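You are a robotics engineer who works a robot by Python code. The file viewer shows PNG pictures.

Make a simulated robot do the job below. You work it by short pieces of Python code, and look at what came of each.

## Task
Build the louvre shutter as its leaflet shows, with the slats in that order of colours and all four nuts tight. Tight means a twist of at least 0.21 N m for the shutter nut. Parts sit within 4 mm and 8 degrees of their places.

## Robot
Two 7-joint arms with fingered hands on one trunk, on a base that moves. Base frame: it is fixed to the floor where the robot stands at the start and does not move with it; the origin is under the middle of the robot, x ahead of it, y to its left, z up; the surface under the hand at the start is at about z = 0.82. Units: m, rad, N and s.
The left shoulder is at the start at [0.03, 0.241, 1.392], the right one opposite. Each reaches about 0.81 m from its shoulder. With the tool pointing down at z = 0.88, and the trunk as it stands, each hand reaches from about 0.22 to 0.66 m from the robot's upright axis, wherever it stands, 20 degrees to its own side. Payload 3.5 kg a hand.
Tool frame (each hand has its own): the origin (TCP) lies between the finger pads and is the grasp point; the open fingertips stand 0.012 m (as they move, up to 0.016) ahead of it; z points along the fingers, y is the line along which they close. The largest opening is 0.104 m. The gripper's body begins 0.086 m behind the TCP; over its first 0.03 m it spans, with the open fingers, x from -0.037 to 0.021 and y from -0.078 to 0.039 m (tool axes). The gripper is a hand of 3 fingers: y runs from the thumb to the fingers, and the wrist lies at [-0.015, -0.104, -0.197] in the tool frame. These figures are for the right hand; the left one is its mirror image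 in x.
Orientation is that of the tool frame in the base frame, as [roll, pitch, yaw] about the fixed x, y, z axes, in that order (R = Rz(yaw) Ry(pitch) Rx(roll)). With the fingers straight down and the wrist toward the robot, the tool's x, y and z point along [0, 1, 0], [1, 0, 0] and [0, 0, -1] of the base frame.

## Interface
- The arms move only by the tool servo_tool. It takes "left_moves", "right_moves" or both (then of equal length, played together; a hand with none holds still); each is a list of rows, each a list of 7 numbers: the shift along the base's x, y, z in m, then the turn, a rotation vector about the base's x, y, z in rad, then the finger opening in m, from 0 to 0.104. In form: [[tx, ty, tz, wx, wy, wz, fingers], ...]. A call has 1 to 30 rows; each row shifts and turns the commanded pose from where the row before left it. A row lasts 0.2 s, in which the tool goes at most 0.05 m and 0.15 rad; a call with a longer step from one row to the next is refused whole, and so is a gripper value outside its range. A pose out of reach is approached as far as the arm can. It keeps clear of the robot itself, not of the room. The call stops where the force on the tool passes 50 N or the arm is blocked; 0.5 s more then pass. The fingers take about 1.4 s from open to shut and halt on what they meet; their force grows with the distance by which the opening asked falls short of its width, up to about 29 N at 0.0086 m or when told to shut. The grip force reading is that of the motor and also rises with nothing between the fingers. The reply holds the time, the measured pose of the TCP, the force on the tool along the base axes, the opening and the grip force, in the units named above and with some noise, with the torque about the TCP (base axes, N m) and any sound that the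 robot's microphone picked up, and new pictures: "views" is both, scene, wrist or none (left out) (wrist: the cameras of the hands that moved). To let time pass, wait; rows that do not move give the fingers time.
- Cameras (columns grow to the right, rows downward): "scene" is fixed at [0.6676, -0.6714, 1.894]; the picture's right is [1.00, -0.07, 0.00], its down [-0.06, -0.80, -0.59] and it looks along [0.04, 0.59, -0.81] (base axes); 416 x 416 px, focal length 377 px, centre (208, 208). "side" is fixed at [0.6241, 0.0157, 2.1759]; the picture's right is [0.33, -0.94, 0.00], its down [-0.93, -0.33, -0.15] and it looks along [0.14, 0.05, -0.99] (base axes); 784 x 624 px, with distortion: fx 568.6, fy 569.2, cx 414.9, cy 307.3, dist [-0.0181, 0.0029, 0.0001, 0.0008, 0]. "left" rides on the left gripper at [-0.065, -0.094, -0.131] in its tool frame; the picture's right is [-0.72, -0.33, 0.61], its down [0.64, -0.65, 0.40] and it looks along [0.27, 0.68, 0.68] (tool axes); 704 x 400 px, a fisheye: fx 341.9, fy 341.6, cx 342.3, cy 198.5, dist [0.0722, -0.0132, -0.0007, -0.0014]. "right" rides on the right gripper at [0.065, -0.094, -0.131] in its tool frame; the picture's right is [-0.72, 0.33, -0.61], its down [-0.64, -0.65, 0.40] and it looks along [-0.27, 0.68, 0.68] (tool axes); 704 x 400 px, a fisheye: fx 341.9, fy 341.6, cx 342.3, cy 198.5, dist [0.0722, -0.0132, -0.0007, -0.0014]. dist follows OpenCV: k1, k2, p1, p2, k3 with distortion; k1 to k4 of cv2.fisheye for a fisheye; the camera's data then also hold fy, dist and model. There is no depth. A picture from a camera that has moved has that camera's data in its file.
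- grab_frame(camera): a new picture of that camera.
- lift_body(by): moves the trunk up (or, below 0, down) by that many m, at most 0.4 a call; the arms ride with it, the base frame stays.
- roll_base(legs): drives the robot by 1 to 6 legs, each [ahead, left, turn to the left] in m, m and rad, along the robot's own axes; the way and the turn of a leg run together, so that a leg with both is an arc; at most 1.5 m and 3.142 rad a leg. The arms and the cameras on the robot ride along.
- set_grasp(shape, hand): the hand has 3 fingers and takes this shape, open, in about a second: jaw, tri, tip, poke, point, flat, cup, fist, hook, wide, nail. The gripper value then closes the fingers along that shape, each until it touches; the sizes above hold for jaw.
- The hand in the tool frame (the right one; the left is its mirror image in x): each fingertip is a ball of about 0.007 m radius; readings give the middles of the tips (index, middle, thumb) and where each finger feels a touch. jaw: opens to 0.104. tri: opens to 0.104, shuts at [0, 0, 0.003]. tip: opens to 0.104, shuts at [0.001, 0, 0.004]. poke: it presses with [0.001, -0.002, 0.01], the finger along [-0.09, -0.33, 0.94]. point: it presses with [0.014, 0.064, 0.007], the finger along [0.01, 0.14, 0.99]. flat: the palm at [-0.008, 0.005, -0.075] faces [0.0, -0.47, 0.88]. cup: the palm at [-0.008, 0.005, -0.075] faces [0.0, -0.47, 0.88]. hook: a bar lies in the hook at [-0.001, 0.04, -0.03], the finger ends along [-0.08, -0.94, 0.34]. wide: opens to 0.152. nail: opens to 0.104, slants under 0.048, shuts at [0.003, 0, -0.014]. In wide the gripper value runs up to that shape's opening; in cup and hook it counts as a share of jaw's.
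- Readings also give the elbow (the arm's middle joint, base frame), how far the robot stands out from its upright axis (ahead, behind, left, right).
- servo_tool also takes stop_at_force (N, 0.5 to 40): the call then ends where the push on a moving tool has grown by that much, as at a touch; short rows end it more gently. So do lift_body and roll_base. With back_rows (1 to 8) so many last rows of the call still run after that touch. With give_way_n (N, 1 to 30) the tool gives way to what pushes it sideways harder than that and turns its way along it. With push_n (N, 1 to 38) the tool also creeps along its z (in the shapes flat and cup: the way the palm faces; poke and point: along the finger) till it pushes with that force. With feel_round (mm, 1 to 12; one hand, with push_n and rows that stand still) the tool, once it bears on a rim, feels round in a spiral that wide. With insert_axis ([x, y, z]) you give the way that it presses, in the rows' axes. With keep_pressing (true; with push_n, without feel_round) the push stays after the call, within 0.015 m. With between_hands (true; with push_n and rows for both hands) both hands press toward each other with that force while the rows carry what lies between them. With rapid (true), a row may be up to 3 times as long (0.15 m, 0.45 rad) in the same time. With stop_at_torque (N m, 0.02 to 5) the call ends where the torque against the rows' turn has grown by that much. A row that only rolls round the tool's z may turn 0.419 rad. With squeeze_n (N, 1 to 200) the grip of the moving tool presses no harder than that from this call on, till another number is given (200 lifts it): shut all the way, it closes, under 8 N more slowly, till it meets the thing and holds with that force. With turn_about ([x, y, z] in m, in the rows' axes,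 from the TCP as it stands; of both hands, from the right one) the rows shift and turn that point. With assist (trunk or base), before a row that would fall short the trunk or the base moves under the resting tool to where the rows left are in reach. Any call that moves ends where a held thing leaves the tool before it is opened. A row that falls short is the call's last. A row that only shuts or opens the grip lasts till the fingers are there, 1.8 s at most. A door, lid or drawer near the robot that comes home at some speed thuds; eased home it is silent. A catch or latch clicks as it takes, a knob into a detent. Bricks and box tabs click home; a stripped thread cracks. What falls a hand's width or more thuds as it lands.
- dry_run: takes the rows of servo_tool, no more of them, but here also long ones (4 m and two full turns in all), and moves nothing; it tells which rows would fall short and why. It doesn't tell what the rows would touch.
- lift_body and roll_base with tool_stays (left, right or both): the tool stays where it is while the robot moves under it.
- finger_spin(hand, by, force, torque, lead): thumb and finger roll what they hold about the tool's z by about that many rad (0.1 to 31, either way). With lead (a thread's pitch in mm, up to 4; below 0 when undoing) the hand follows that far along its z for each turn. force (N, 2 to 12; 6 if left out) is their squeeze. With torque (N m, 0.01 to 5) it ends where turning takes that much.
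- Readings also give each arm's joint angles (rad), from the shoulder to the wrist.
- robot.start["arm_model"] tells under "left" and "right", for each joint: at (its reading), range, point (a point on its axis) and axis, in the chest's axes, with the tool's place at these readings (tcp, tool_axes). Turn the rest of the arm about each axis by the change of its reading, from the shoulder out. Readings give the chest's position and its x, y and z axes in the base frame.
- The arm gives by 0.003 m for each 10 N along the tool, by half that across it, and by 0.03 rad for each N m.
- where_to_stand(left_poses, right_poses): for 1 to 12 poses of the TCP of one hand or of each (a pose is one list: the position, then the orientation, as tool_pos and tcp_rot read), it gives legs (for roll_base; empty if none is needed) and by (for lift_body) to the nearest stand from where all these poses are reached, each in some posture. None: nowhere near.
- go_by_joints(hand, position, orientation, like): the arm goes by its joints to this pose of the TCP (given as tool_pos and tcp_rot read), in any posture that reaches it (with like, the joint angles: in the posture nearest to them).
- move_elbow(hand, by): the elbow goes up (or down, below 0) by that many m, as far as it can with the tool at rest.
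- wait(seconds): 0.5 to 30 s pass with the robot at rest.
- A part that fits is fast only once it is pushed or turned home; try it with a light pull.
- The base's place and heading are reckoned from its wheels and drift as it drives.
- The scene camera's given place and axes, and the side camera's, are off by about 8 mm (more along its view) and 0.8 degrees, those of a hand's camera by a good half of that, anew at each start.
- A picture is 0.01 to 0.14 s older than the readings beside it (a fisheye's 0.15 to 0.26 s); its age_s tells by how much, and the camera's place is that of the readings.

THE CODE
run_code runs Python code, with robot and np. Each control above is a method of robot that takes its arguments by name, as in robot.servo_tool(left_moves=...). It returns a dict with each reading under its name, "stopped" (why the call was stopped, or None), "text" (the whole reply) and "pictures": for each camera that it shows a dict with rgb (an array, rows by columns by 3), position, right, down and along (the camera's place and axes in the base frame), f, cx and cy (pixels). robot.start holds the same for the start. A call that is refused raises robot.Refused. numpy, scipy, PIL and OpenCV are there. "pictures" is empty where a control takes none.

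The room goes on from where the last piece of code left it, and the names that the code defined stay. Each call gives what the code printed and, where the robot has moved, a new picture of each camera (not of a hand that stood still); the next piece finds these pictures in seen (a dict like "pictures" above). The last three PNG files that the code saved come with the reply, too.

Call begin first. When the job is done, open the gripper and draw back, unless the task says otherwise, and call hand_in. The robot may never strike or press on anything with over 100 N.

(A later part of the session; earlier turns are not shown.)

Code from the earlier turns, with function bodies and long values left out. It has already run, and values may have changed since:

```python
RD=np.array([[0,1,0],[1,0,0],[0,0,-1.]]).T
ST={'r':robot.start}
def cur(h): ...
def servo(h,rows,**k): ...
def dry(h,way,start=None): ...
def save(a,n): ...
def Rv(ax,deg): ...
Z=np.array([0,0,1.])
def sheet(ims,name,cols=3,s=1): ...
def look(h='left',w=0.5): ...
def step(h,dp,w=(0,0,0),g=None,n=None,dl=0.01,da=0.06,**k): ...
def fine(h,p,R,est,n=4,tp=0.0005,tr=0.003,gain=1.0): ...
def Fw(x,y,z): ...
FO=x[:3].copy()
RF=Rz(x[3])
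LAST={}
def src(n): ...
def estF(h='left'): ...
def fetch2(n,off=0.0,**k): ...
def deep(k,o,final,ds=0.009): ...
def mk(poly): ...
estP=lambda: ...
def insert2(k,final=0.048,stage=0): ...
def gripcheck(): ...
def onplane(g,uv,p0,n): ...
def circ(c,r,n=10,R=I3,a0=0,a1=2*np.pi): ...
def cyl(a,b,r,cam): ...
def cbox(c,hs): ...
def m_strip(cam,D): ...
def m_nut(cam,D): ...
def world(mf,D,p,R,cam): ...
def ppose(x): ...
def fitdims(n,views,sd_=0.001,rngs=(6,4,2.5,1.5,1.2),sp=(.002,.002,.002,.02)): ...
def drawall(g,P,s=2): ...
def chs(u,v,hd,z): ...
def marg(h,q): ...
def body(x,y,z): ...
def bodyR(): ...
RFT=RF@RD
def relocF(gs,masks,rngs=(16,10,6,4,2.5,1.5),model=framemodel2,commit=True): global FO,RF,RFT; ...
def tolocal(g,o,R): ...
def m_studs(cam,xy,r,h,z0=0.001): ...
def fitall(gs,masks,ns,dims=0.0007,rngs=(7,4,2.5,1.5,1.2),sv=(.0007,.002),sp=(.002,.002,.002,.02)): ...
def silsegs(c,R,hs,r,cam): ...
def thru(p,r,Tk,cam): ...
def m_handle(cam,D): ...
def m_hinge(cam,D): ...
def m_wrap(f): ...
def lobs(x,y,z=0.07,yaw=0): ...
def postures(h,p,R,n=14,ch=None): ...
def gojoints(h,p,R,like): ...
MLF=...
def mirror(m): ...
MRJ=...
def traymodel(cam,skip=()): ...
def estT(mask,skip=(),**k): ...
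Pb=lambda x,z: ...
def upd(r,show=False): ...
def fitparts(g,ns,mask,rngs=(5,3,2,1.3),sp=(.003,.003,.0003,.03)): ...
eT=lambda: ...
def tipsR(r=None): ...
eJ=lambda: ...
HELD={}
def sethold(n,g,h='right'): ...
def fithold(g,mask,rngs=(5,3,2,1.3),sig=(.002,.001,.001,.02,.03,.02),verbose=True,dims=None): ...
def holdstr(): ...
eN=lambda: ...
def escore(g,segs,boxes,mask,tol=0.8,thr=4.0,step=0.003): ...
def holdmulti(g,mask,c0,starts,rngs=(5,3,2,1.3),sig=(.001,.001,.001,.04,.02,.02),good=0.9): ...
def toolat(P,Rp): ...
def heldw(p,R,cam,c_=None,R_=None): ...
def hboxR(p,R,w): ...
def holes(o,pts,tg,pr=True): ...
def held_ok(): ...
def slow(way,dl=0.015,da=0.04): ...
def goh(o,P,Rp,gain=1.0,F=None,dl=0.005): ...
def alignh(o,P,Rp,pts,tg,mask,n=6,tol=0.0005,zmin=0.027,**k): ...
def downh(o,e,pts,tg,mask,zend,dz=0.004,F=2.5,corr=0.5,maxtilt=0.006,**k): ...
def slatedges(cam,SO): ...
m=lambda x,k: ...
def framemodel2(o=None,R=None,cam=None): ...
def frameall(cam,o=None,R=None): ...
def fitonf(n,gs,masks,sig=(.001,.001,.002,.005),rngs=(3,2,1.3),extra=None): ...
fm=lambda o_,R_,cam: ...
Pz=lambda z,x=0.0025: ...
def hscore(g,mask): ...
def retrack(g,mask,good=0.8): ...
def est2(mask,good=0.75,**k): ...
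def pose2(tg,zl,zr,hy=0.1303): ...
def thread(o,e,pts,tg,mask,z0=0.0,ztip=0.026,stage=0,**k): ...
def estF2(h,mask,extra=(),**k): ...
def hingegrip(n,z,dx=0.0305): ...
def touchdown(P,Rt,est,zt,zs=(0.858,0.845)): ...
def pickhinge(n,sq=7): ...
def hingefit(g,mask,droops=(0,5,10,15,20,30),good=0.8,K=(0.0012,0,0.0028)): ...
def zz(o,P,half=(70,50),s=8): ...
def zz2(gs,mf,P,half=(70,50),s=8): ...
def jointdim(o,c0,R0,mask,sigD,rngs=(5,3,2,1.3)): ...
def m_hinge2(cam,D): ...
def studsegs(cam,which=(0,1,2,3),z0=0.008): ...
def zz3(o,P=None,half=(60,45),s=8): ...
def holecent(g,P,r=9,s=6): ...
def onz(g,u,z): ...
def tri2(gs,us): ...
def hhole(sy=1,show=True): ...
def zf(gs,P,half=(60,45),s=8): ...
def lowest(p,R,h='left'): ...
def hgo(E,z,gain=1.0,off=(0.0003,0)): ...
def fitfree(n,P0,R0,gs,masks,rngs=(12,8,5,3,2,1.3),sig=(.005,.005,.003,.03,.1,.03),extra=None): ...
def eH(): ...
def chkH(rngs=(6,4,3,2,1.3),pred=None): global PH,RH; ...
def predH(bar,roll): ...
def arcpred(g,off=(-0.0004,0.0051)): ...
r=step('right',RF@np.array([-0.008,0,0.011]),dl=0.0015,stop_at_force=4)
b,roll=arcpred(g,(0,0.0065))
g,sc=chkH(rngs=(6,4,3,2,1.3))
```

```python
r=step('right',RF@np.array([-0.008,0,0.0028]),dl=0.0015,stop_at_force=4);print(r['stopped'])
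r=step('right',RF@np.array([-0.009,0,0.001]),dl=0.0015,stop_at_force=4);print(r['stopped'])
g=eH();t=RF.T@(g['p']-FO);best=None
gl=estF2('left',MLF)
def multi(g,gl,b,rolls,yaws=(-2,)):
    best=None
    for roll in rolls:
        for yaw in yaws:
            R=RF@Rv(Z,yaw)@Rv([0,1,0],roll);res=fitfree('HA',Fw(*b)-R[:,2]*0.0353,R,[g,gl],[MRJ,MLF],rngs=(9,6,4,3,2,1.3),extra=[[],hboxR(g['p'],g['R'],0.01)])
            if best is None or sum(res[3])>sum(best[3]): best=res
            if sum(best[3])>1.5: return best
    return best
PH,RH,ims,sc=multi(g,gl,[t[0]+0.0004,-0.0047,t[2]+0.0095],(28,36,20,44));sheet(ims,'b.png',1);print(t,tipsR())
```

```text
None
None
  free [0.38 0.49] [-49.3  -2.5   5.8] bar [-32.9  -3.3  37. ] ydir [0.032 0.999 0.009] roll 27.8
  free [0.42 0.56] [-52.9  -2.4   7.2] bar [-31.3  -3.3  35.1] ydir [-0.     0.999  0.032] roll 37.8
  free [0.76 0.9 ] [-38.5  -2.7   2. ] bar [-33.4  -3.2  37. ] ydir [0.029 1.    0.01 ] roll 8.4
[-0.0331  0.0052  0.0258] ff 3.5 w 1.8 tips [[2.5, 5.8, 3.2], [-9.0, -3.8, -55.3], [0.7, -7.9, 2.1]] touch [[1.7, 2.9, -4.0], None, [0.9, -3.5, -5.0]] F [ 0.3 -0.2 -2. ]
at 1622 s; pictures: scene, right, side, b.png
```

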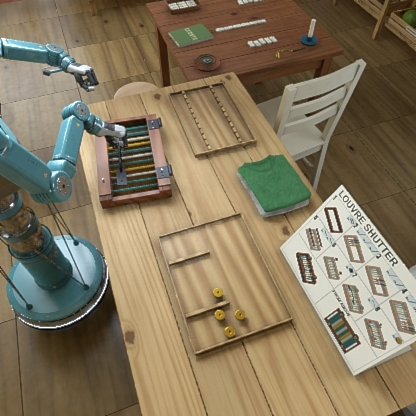

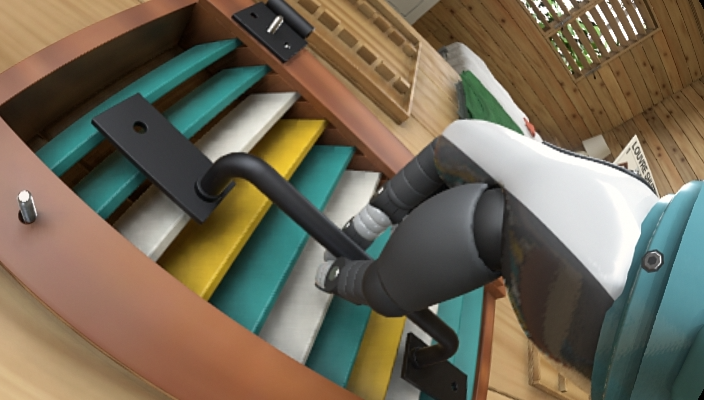

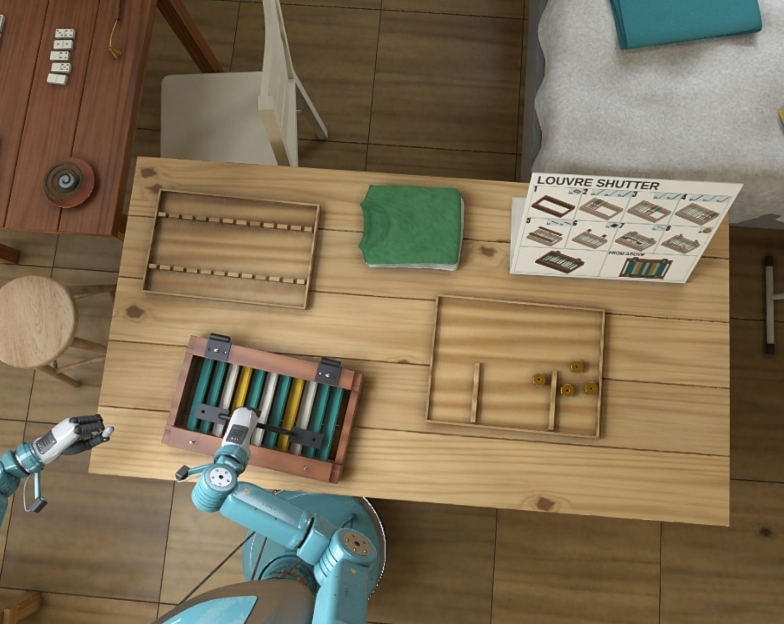

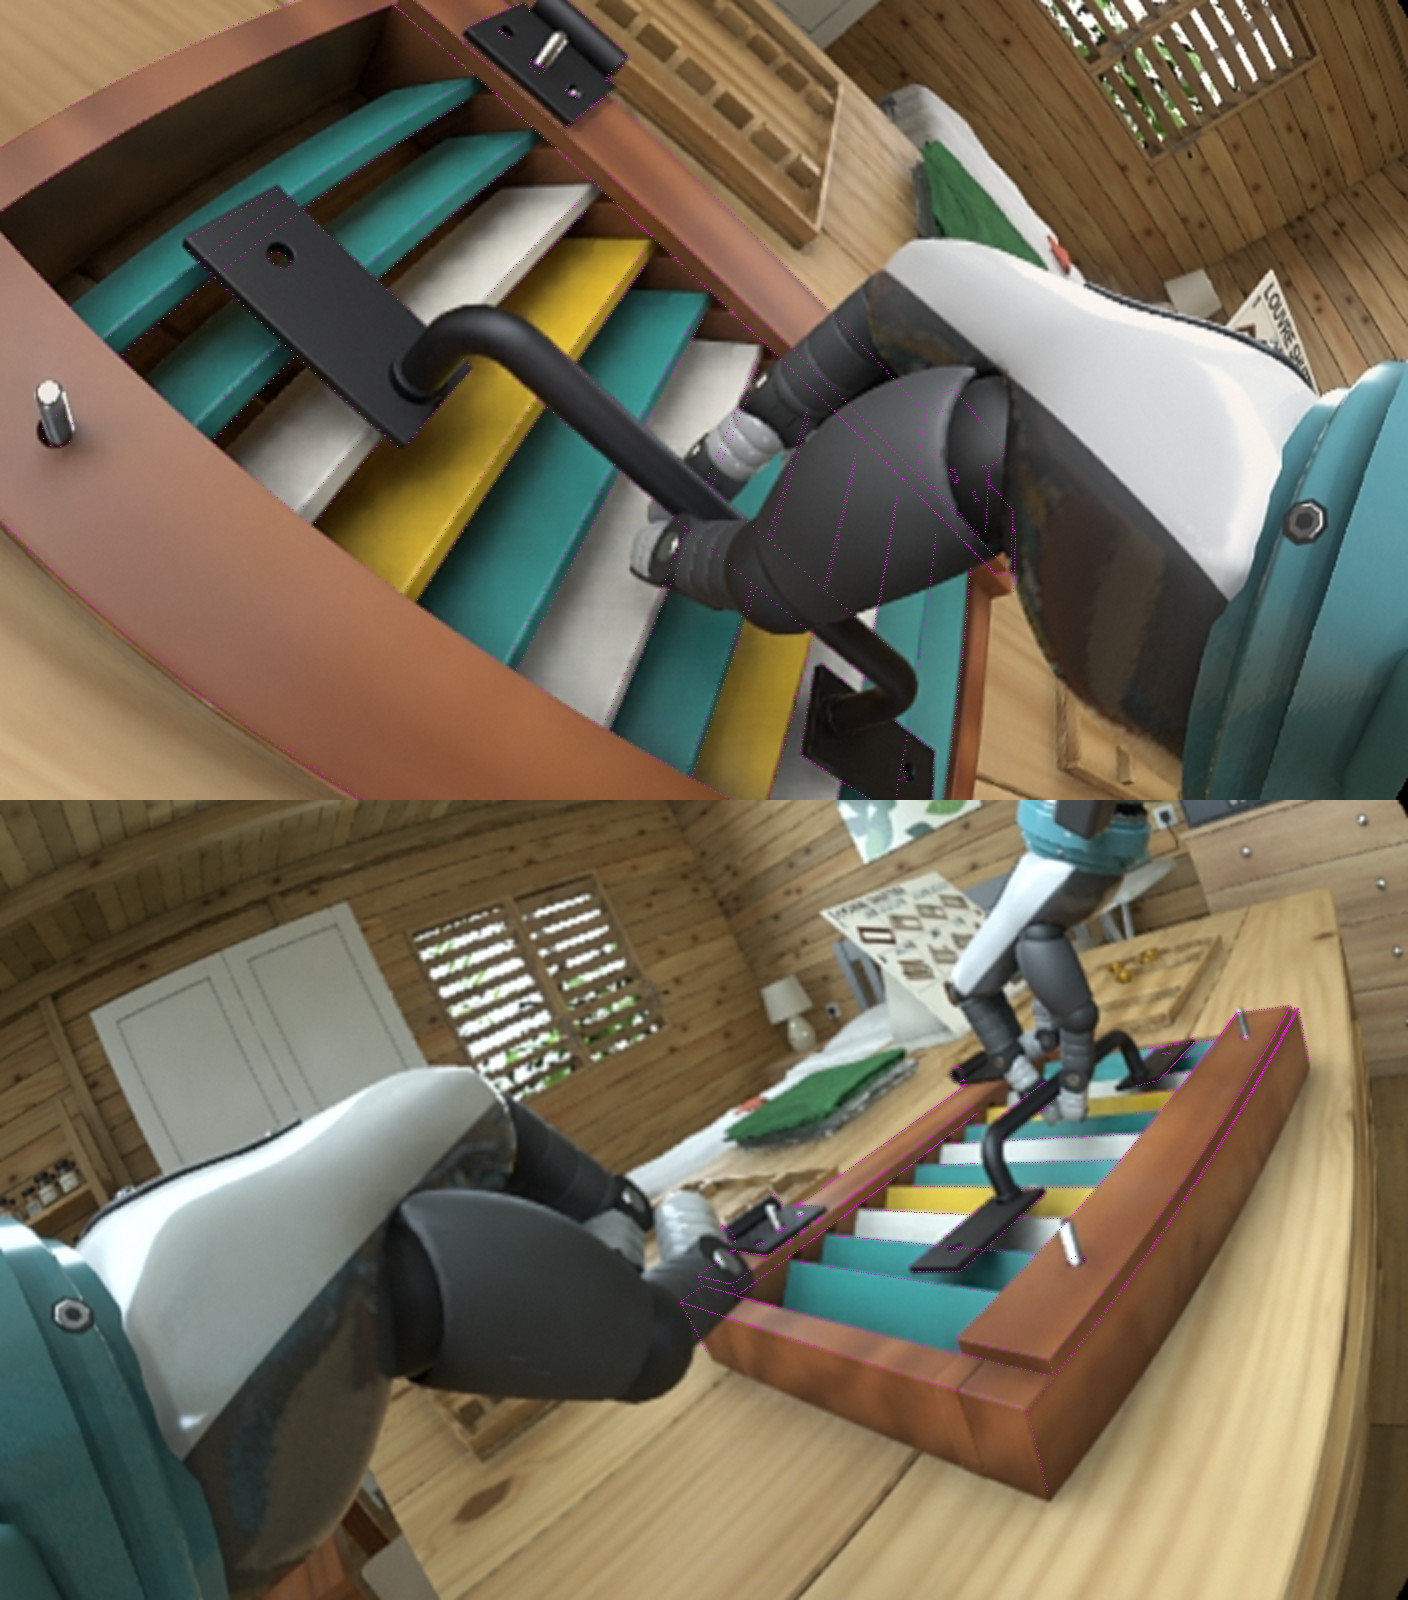

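```python
r=step('right',RF@np.array([-0.004,0,-0.006]),dl=0.001,stop_at_force=3.5);print(r['stopped'])
g=eH();gl=estF2('left',MLF);t=RF.T@(g['p']-FO);print(t,tipsR())
PH,RH,ims,sc=multi(g,gl,[t[0],-0.003,0.0325],(2,6,0))
if PH is not None and (RF.T@(PH-FO))[2]<-0.0015:
    servo('right',[[0,0,0,0,0,0,0.015],[0,0,0,0,0,0,0.015],[0,0,0,0,0,0,0.036],[0,0,0,0,0,0,0.036]]);print(tipsR())
    step('right',[0,0,0.035],dl=0.005,stop_at_force=2.5)
    g,sc=chkH();ims=LAST['ims']
sheet(ims,'b.png',1)
```

```text
None
[-0.0373  0.0047  0.0195] ff 4.0 w 0.1 tips [[2.4, 2.6, 2.7], [-9.0, -3.8, -55.3], [1.0, -9.1, 2.5]] touch [[3.4, 5.1, -13.0], None, None] F [-0.3  0.1  0.1]
  free [0.75 0.79] [-39.4  -3.6  -2.7] bar [-39.1  -3.5  32.6] ydir [ 0.03   1.    -0.005] roll 0.5
ff 0.0 w 35.2 tips [[0.3, 25.7, 3.8], [-8.9, -3.7, -47.3], [-0.6, -26.0, 3.2]] touch None F [ 0.1  0.2 -0. ]
tcp [-37.5   3.6  54.2] ff 0.1 w 35.3 tips [[0.3, 25.7, 3.8], [-8.9, -3.7, -47.3], [-0.6, -26.0, 3.2]] touch None F [-0.1  0.1 -0.1]
  free [0.69 0.86] [-39.   -3.8  -3. ] bar [-38.6  -3.7  32.2] ydir [ 0.028  1.    -0.003] roll 0.6
at 1630 s; pictures: scene, right, side, a.png, b.png
```

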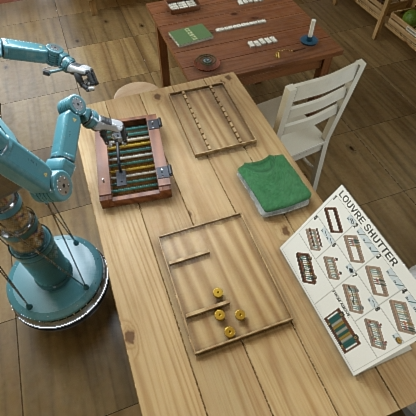

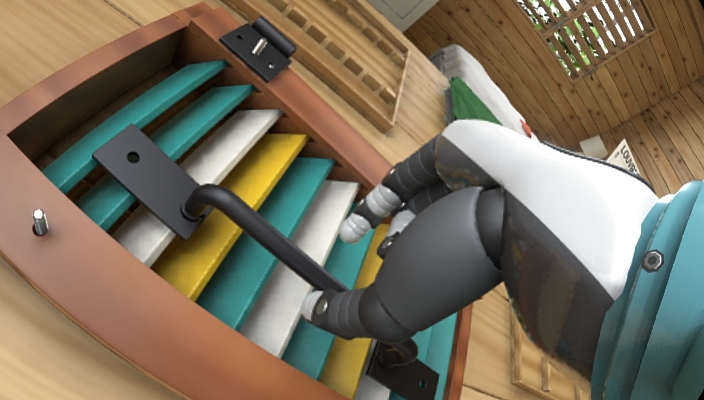

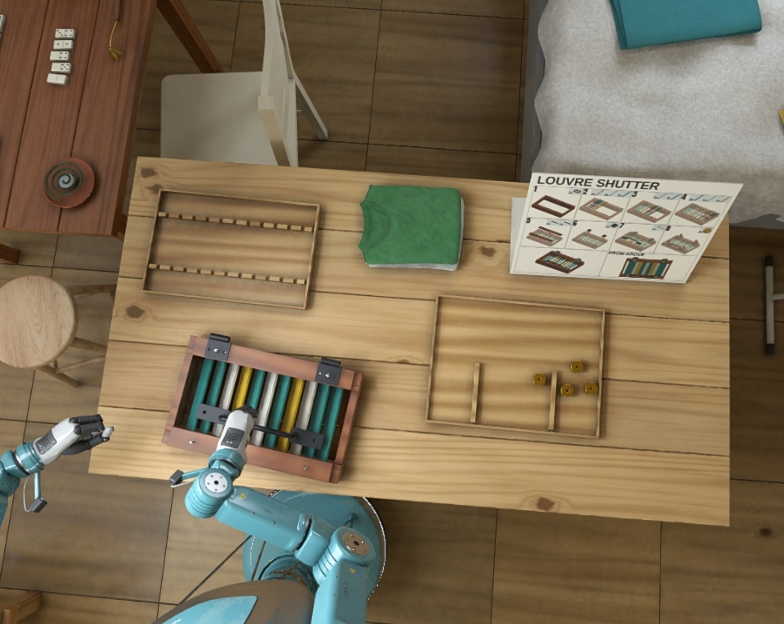

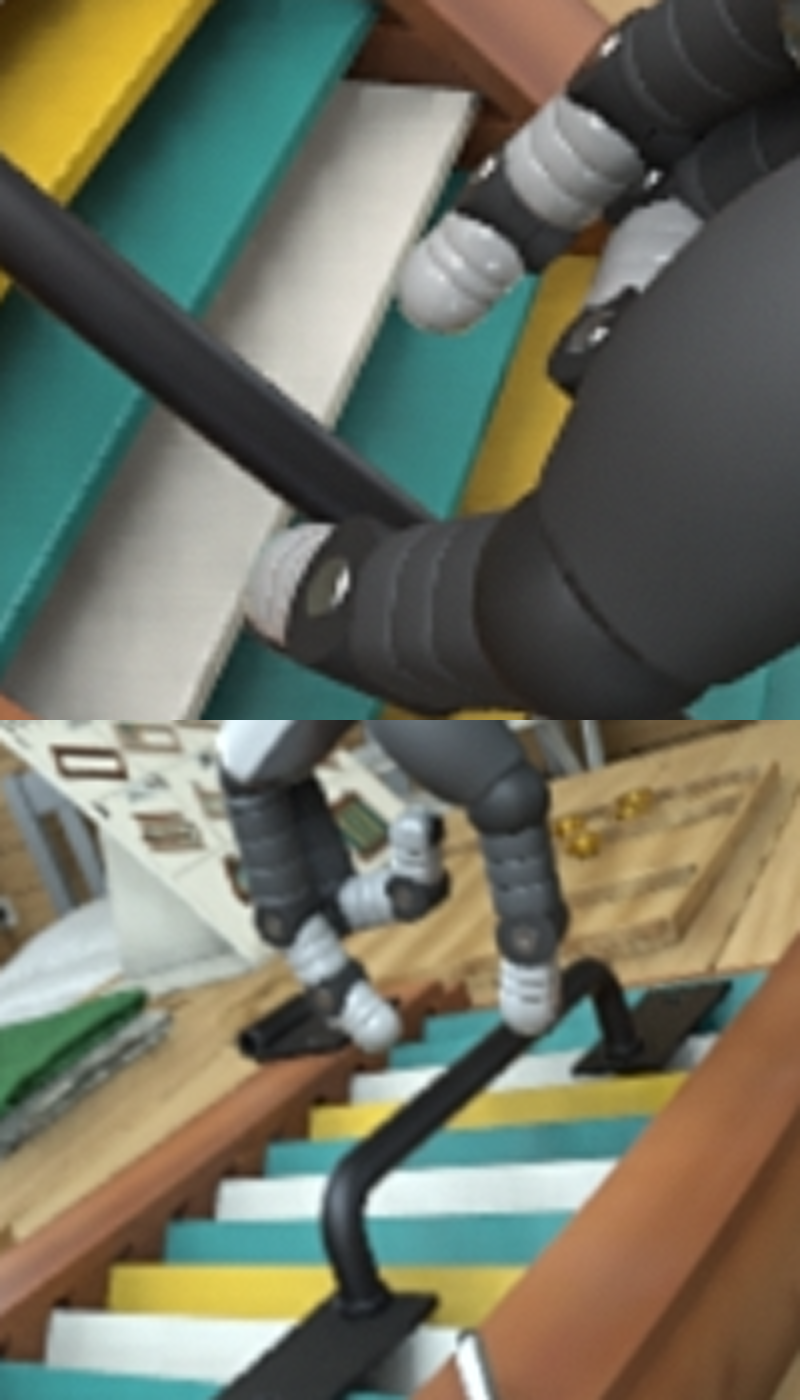

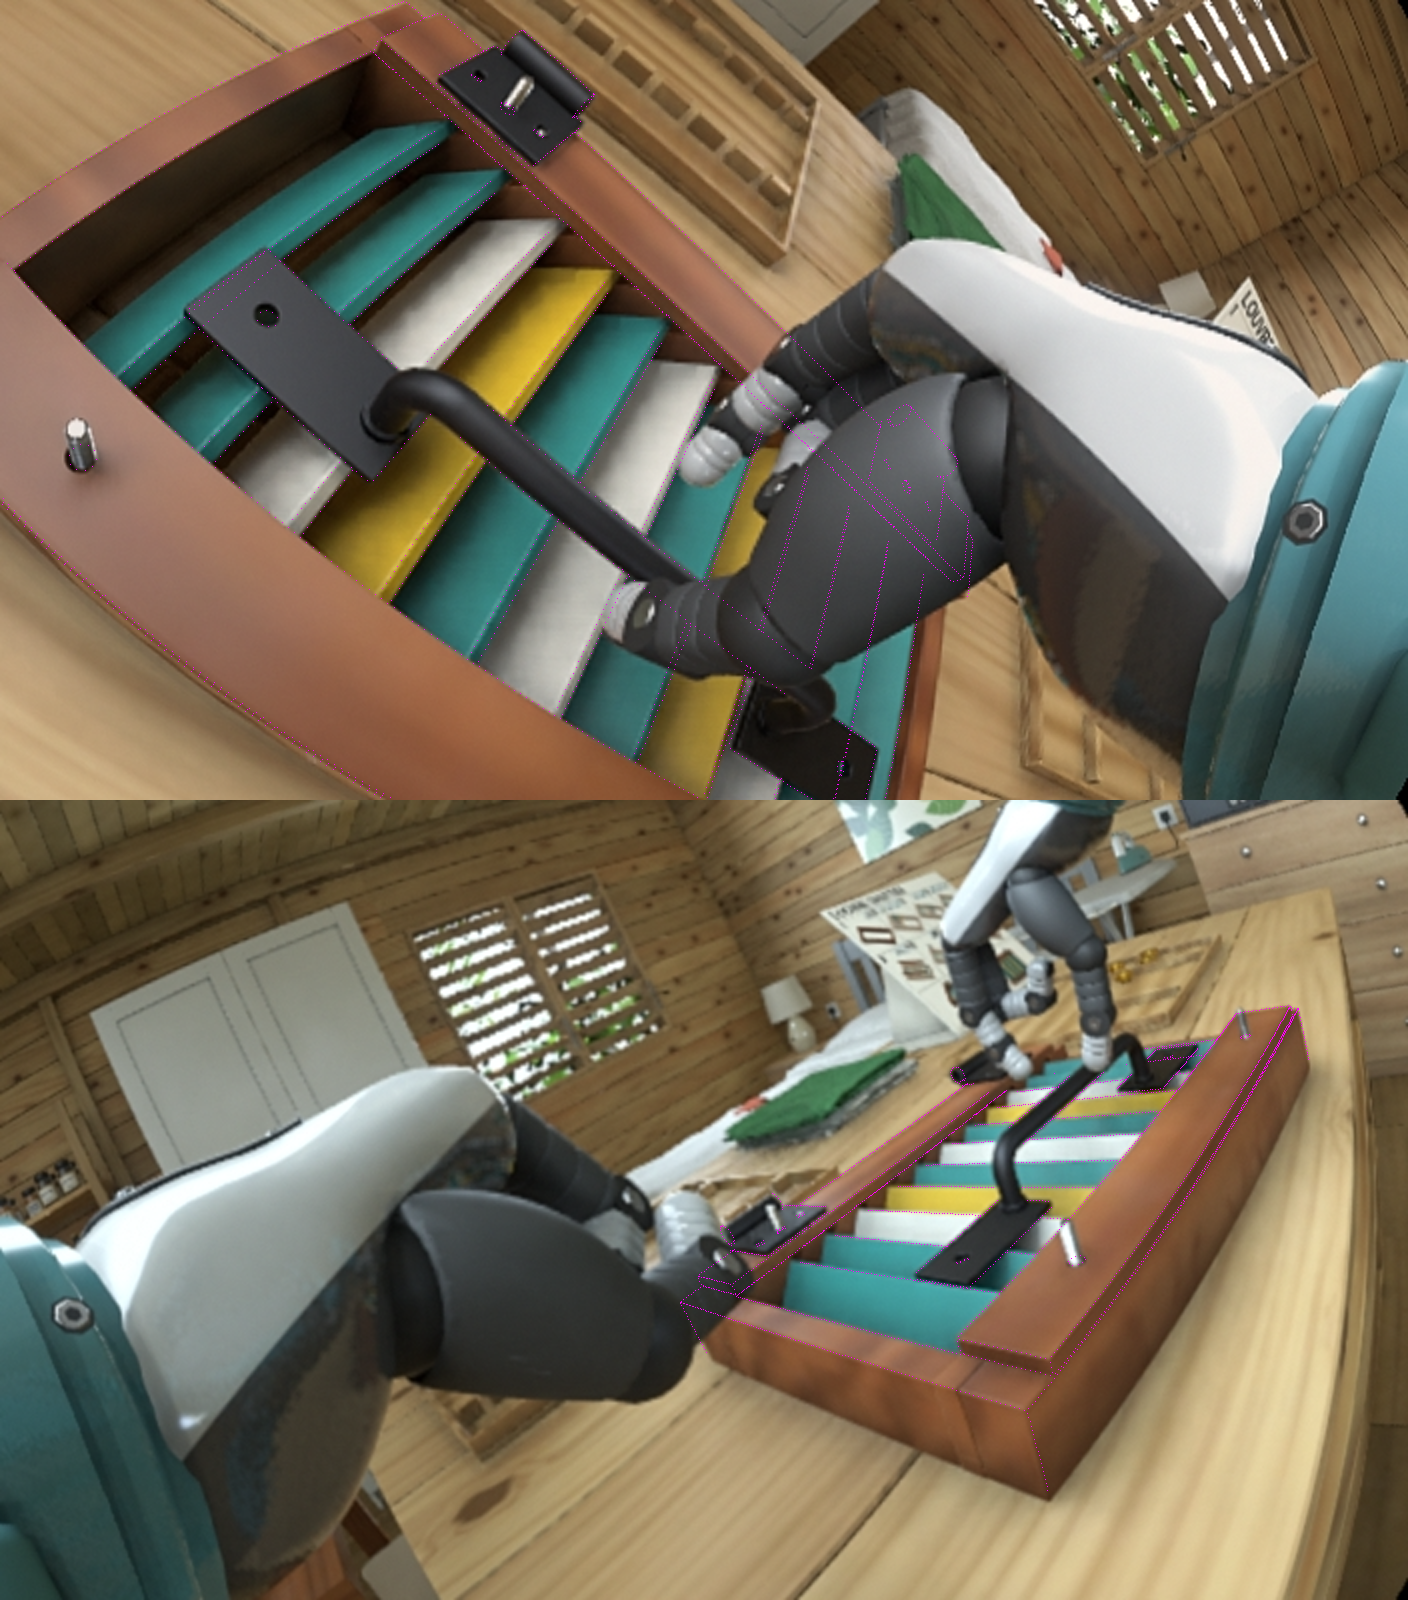

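```python
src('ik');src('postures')
print([(np.round(j['range'],2)) for j in robot.start['arm_model']['right']['joints']] if 'joints' in robot.start['arm_model']['right'] else robot.start['arm_model']['right'])
print(np.round(ST['r']['right_joint angles'],2),RF.T@(cur('right')[0]-FO))
```

```text
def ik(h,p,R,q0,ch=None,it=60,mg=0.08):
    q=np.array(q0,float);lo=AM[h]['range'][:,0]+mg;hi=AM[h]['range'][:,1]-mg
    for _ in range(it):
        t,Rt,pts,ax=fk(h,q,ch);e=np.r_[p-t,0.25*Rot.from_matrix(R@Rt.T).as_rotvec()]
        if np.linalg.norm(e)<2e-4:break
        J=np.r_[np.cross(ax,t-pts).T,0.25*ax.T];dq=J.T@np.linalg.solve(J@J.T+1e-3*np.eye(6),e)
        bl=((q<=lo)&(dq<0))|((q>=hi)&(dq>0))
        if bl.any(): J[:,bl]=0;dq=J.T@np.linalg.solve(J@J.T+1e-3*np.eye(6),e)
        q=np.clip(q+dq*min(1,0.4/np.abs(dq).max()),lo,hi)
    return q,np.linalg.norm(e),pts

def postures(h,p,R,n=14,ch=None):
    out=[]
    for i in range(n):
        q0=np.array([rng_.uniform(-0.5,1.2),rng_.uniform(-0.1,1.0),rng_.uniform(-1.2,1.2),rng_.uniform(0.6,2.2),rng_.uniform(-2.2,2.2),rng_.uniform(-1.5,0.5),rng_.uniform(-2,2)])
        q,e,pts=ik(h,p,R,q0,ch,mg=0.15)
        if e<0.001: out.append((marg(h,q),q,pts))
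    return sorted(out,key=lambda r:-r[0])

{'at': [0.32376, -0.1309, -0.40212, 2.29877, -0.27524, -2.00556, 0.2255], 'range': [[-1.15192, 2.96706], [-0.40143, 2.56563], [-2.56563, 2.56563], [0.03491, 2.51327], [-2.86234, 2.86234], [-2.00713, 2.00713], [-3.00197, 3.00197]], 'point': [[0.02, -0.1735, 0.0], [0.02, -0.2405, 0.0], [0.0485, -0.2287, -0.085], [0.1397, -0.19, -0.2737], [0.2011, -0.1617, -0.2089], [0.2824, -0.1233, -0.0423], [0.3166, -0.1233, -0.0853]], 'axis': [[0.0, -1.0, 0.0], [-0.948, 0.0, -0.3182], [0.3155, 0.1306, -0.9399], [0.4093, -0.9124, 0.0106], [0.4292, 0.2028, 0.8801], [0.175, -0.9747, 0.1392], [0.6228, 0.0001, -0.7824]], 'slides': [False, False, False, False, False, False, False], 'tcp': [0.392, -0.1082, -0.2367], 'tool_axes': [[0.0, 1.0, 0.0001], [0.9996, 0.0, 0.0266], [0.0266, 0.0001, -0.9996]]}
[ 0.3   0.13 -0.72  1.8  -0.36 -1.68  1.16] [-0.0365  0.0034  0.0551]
at 1630 s; pictures: none, as the robot has not moved
```

```python
step('right',[0,0,0.02],dl=0.01)
upd(robot.set_grasp(shape='jaw',hand='right'));servo('right',[[0,0,0,0,0,0,0.034]]*2)
bar=RF.T@(PH+RH[:,2]*0.0353-FO);Rg=RF@Rv(Z,-1.6)@RD;Pg=Fw(bar[0],bar[1]+0.0012,bar[2]-0.0005)
print(dry('right',[(Pg,Rg),(Pg+Z*0.04,Rg),(Fw(-0.1036,0,0.07),RFT),(Fw(-0.1036,0,0.04),RFT)]))
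g=fine('right',Pg+Z*0.02,Rg,eH,n=2,tp=0.001,tr=0.01)
g=fine('right',Pg,Rg,eH,n=4,tp=0.0006,tr=0.01)
servo('right',[[0,0,0,0,0,0,0.018]]*2)
r=servo('right',[[0,0,0,0,0,0,0.004]]*4,squeeze_n=7.5)
g,sc=chkH()
```

```text
every row is in reach
right fingertips at the last pose, as now bent (base frame): [[0.388, 0.337, 0.903], [0.392, 0.32, 0.903], [0.341, 0.325, 0.904]]
  fine 0 [ -3.11  -6.03 -21.71] [ -1.   -1.2 -23.2] dx [-0.8  0.  -0.8  0.3 10.1  0.1]
  fine 1 [ 1.24  0.58 -0.13] [-2.6 -1.8 -9.2] dx [-0.7  0.2 -0.9  2.3 11.9  0.6]
  fine 2 [-0.01 -0.14 -0.26] [0.4 6.2 5.1] dx [-0.6 -0.3 -0.3  3.6 11.7  0.3]
  fine 0 [  0.04  -0.14 -20.18] [0.6 6.1 4.7] dx [-0.7 -0.3 -0.4  3.5 11.8  0.7]
  fine 1 [-0.22 -0.96 -0.95] [-1.8  0.3  5.6] dx [-0.9 -0.5 -0.9  2.9  9.1 -0.5]
  fine 2 [-0.14  0.62 -0.1 ] [-1.3  1.7 -3.4] dx [-1.1  0.5 -1.   2.3  7.9 -1.1]
  fine 3 [-0.01  0.52 -0.25] [ 7.9 -2.5 -4. ] dx [-0.8  0.4 -1.   1.9  7.9 -0.1]
tcp [-39.1  -3.   31.2] ff 7.6 w 10.3 tips [[6.1, 9.3, 4.0], [-11.0, 10.8, 3.2], [-0.4, -11.0, 2.1]] touch [[5.5, 5.1, 1.7], [-11.3, 5.0, 1.2], [0.4, -6.7, 0.4]] F [-0.1  0.1  0.4]
  free [0.75 0.87] [-39.9  -3.5  -2.6] bar [-39.5  -3.4  32.7] ydir [ 0.022  1.    -0.005] roll 0.6
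at 1645 s; pictures: scene, right, side, a.png
```

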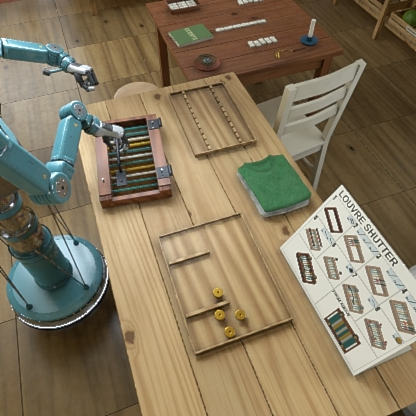

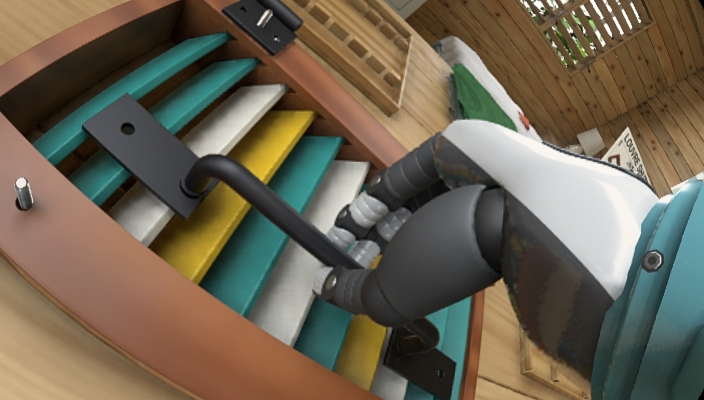

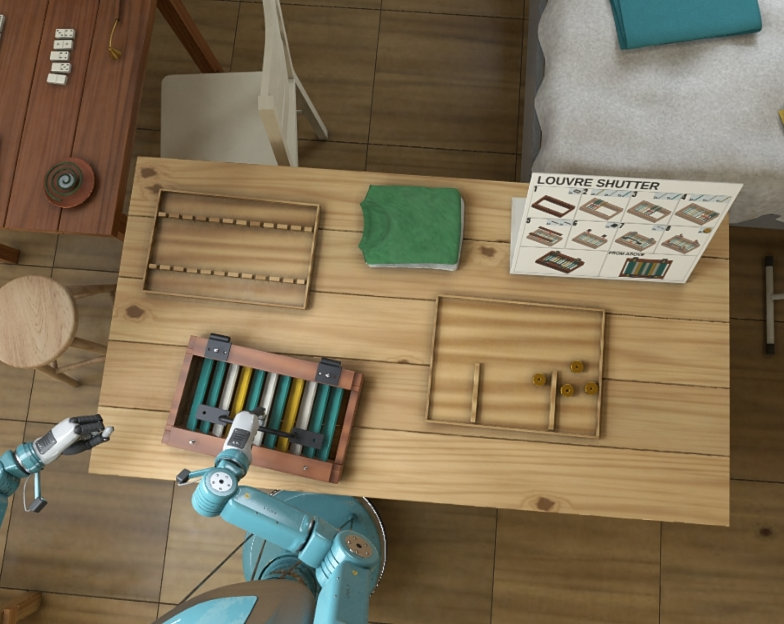

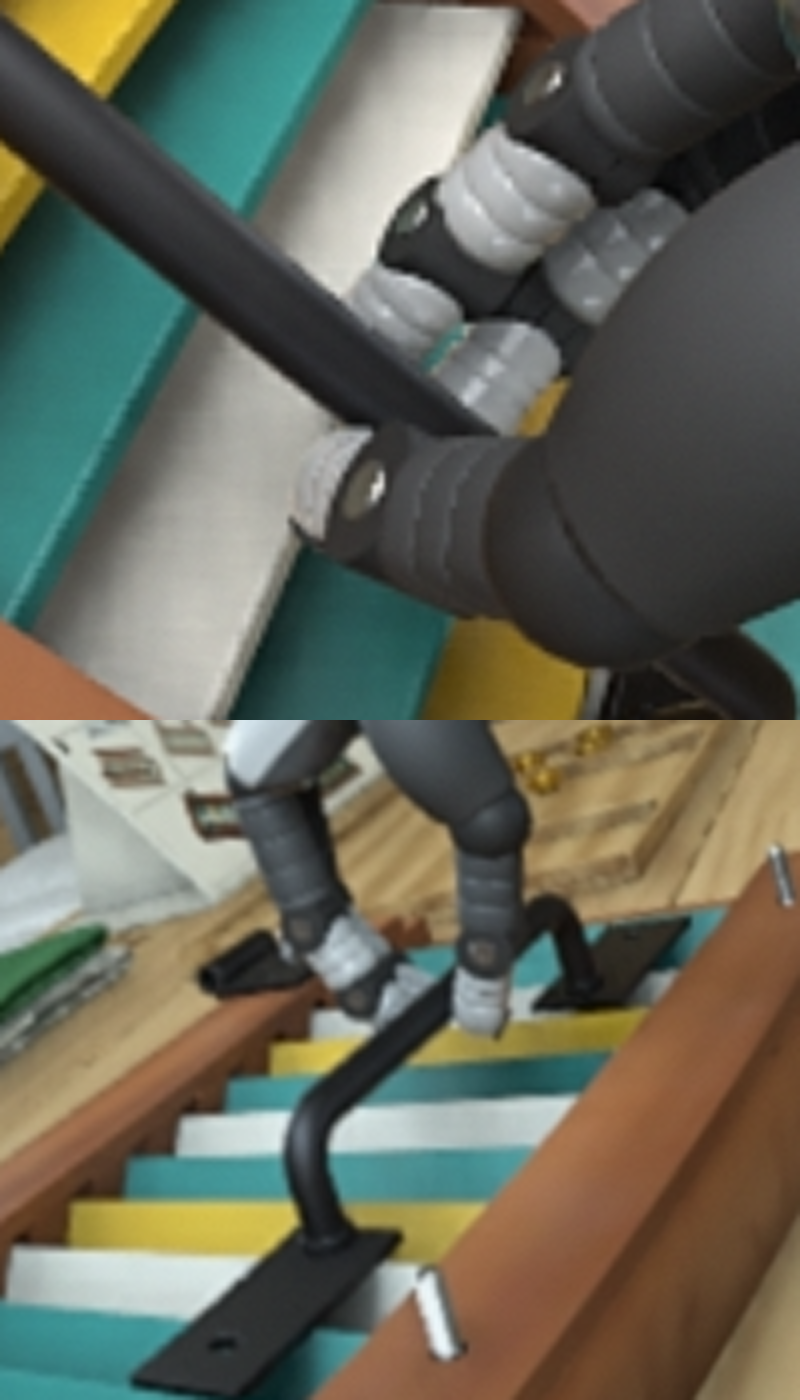

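```python
HELD.clear();HELD.update(n='HA',c=g['R'].T@(PH-g['p']),R=g['R'].T@RH);HELD['cgood']=HELD['c'].copy();print(holdstr())
TGN=[(-0.1036,0.1302),(-0.1036,-0.1302)];HPH=[(0,0.1298,0),(0,-0.1298,0)]
r=step('right',[0,0,0.007],dl=0.0015)
for i in range(3):
    look('right',1.0);o=est2(MRJ,good=0.65);e=holes(o,HPH,TGN);print(tipsR())
sheet(o['ims'],'a.png',1)
```

```text
c [-0.3 -0.7 33.8] rot [ 0.47  0.11 -0.1 ]
  [0.73 0.97] holes [[67.1, -3.4, 2.4], [63.4, -2.6, 3.8]] rot [-0.3  0.5 -0.8] | c [-0.6 -0.1 34.3] rot [ 0.33 -0.03 -0.52] F [-0.2  0.1 -1.8]
ff 6.7 w 9.2 tips [[6.1, 9.3, 4.0], [-11.0, 10.8, 3.2], [-0.4, -11.0, 2.1]] touch [[5.7, 5.6, 3.1], [-10.2, 5.5, 0.8], [0.1, -6.0, 1.5]] F [-0.1  0.1 -1.8]
  [0.80 0.91] holes [[66.7, -3.3, 2.6], [63.4, -2.5, 3.9]] rot [-0.3  0.4 -0.7] | c [-0.5 -0.3 34.2] rot [ 0.24  0.02 -0.63] F [-0.4  0.2 -1.7]
ff 7.5 w 9.2 tips [[6.1, 9.3, 4.0], [-11.0, 10.8, 3.2], [-0.4, -11.0, 2.1]] touch [[5.7, 4.8, 1.9], [-10.9, 4.9, 1.0], [-0.1, -6.6, 1.5]] F [-0.4  0.2 -1.7]
  [0.79 0.91] holes [[66.6, -3.3, 2.7], [63.4, -2.5, 3.8]] rot [-0.2  0.5 -0.7] | c [-0.5 -0.4 34.1] rot [ 0.3   0.04 -0.65] F [ 0.2  0.5 -1.8]
ff 7.5 w 9.2 tips [[6.1, 9.3, 4.0], [-11.0, 10.8, 3.2], [-0.4, -11.0, 2.1]] touch [[6.0, 5.4, 2.2], [-10.5, 4.9, 0.3], [0.0, -6.7, 1.1]] F [ 0.2  0.5 -1.8]
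at 1651 s; pictures: scene, right, side, a.png
```

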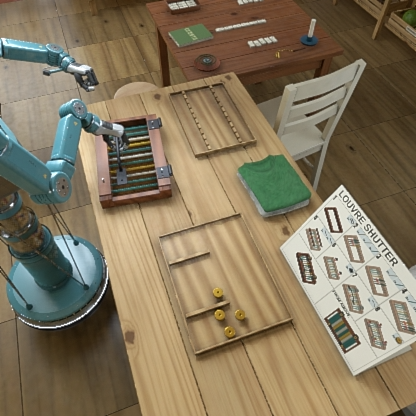

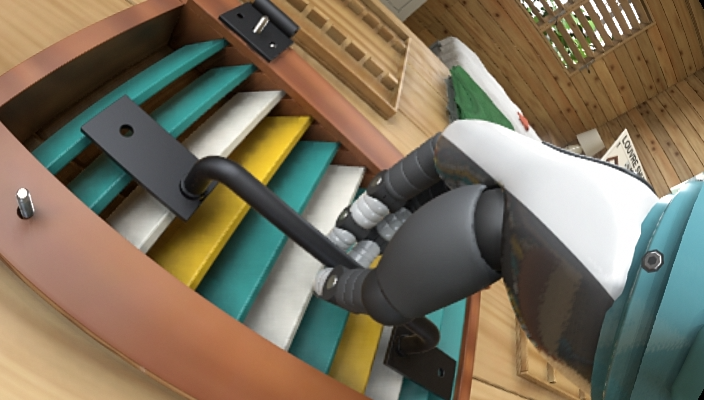

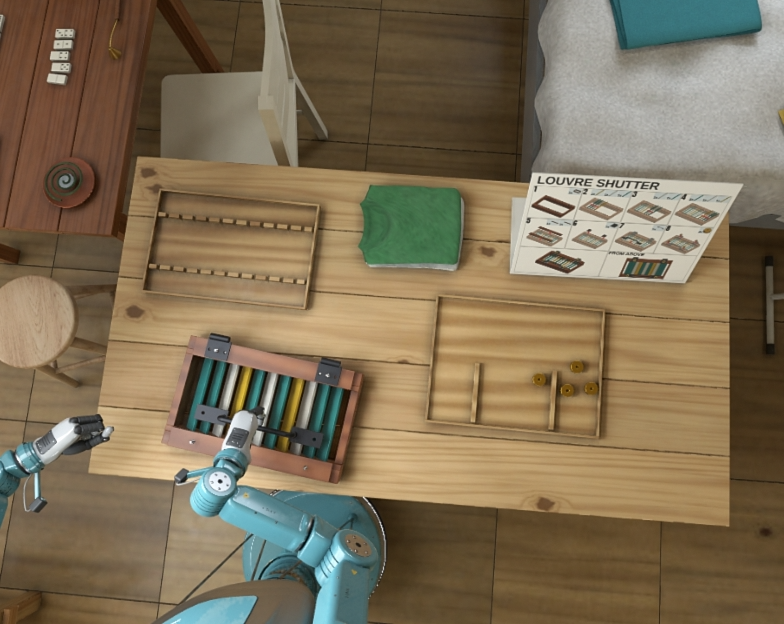

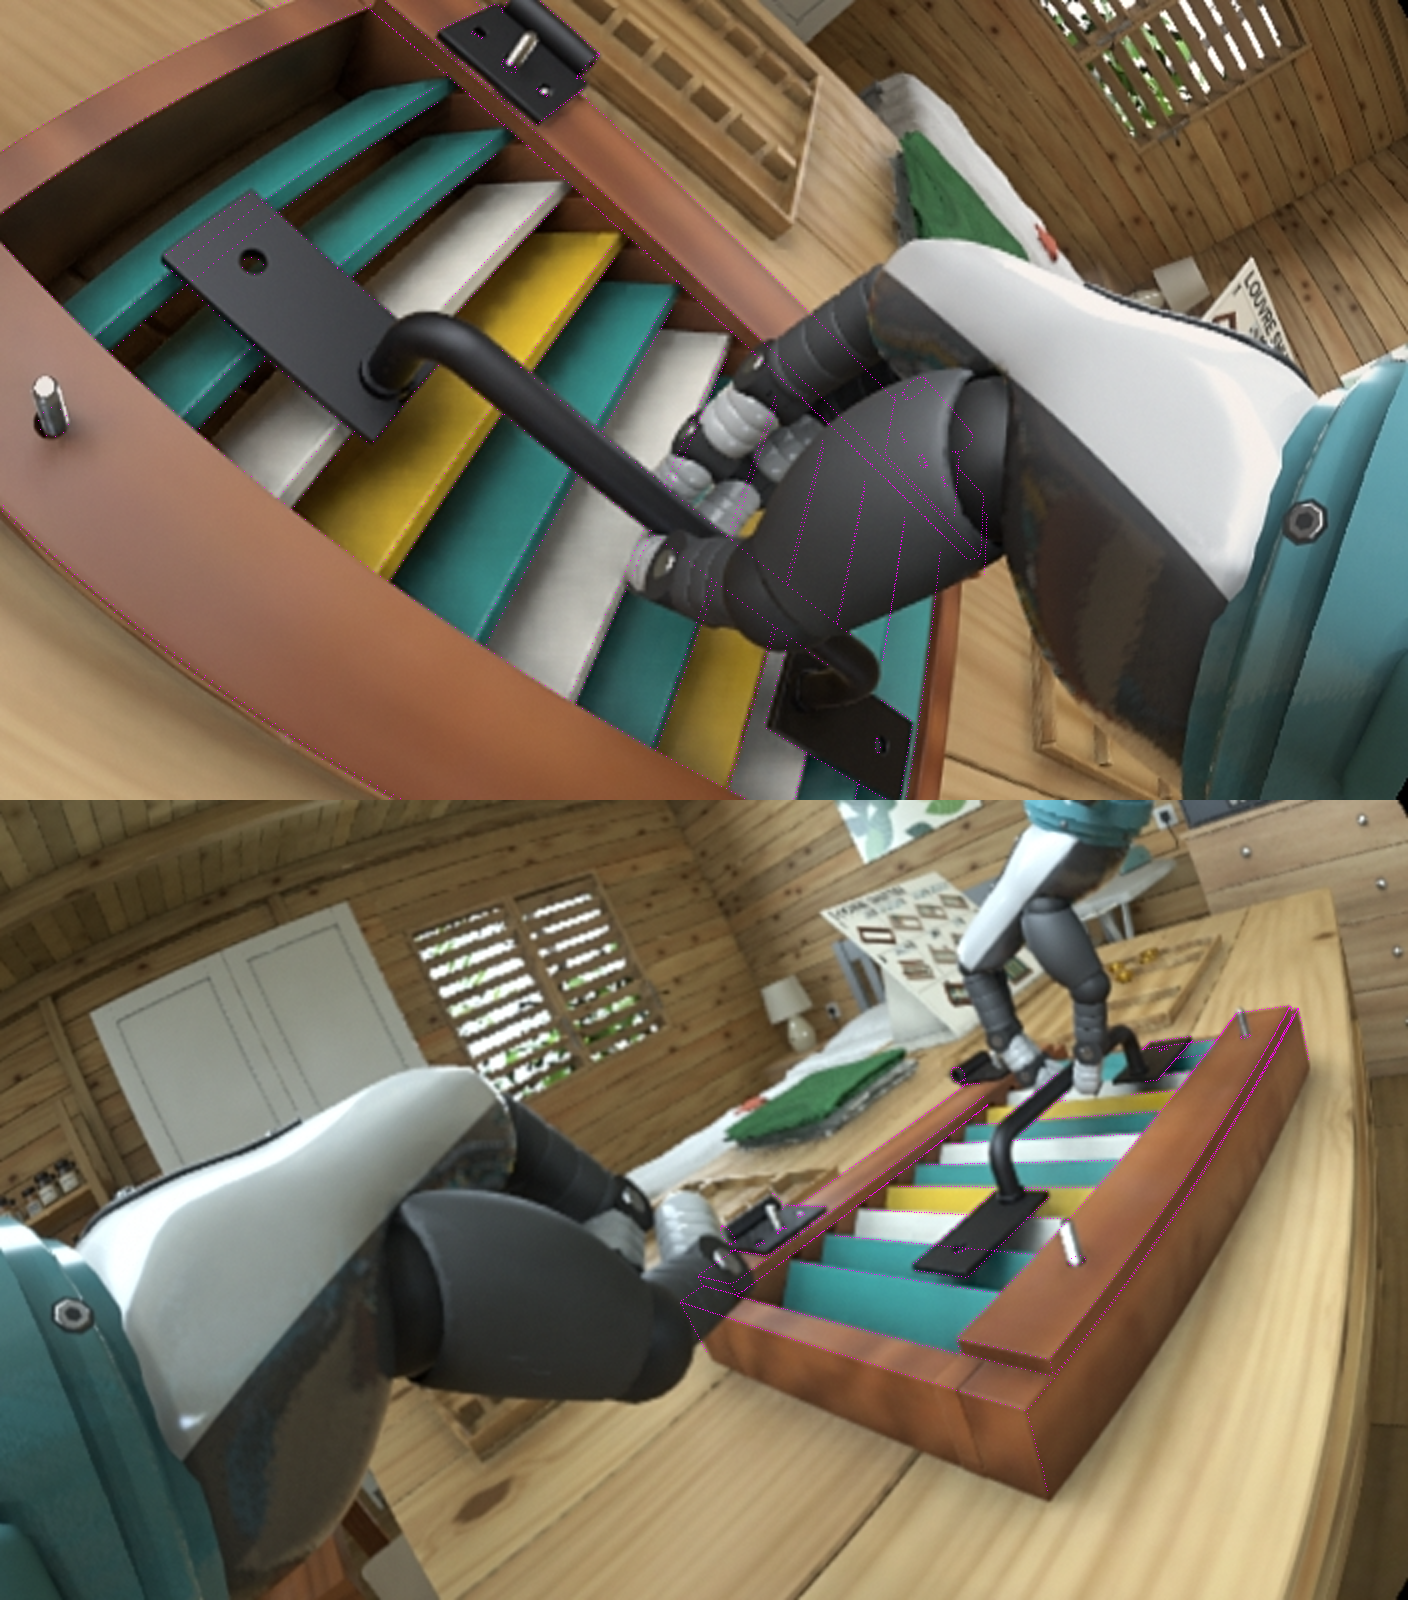

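```python
for P in (Fw(-0.05,0,0.036),Fw(-0.1036,0,0.037)):
    goh(o,P,RF,F=4,dl=0.004);held_ok();o=est2(MRJ,good=0.65);e=holes(o,HPH,TGN);print(tipsR())
sheet(o['ims'],'a.png',1);save(zz3(o,Fw(-0.1036,0.13,0.03)),'b.png')
```

```text
[0.76 0.97] holes [[53.3, -1.5, 37.0], [52.8, -0.6, 35.3]] rot [ 0.4  0.4 -0.1] | c [-0.6 -0.2 34.3] rot [ 0.33 -0.02 -0.67] F [-0.1  0.1 -2.2]
ff 7.7 w 9.1 tips [[6.1, 9.3, 4.0], [-11.0, 10.8, 3.2], [-0.4, -11.0, 2.1]] touch [[5.5, 5.2, 1.9], [-11.1, 6.2, 1.2], [-0.7, -6.3, 1.0]] F [-0.1  0.1 -2.2]
  held 0.80 c [-0.1 -2.4 31.5] rot [ 1.28  1.61 -0.73]
  [0.77 0.38] holes [[-1.1, 1.9, 45.0], [-1.8, 2.9, 35.0]] rot [ 2.2  1.1 -0.1] | c [ 0.3 -2.1 32.2] rot [ 1.59  1.99 -0.61] F [ 0.1  0.  -1.8]
ff 7.3 w 8.7 tips [[6.1, 9.3, 4.0], [-11.1, 11.3, 4.6], [-0.4, -11.0, 2.1]] touch [[5.5, 4.6, 2.1], [-11.2, 6.4, 2.1], [0.1, -5.6, 1.4]] F [ 0.1  0.  -1.8]
at 1658 s; pictures: scene, right, side, a.png, b.png
```

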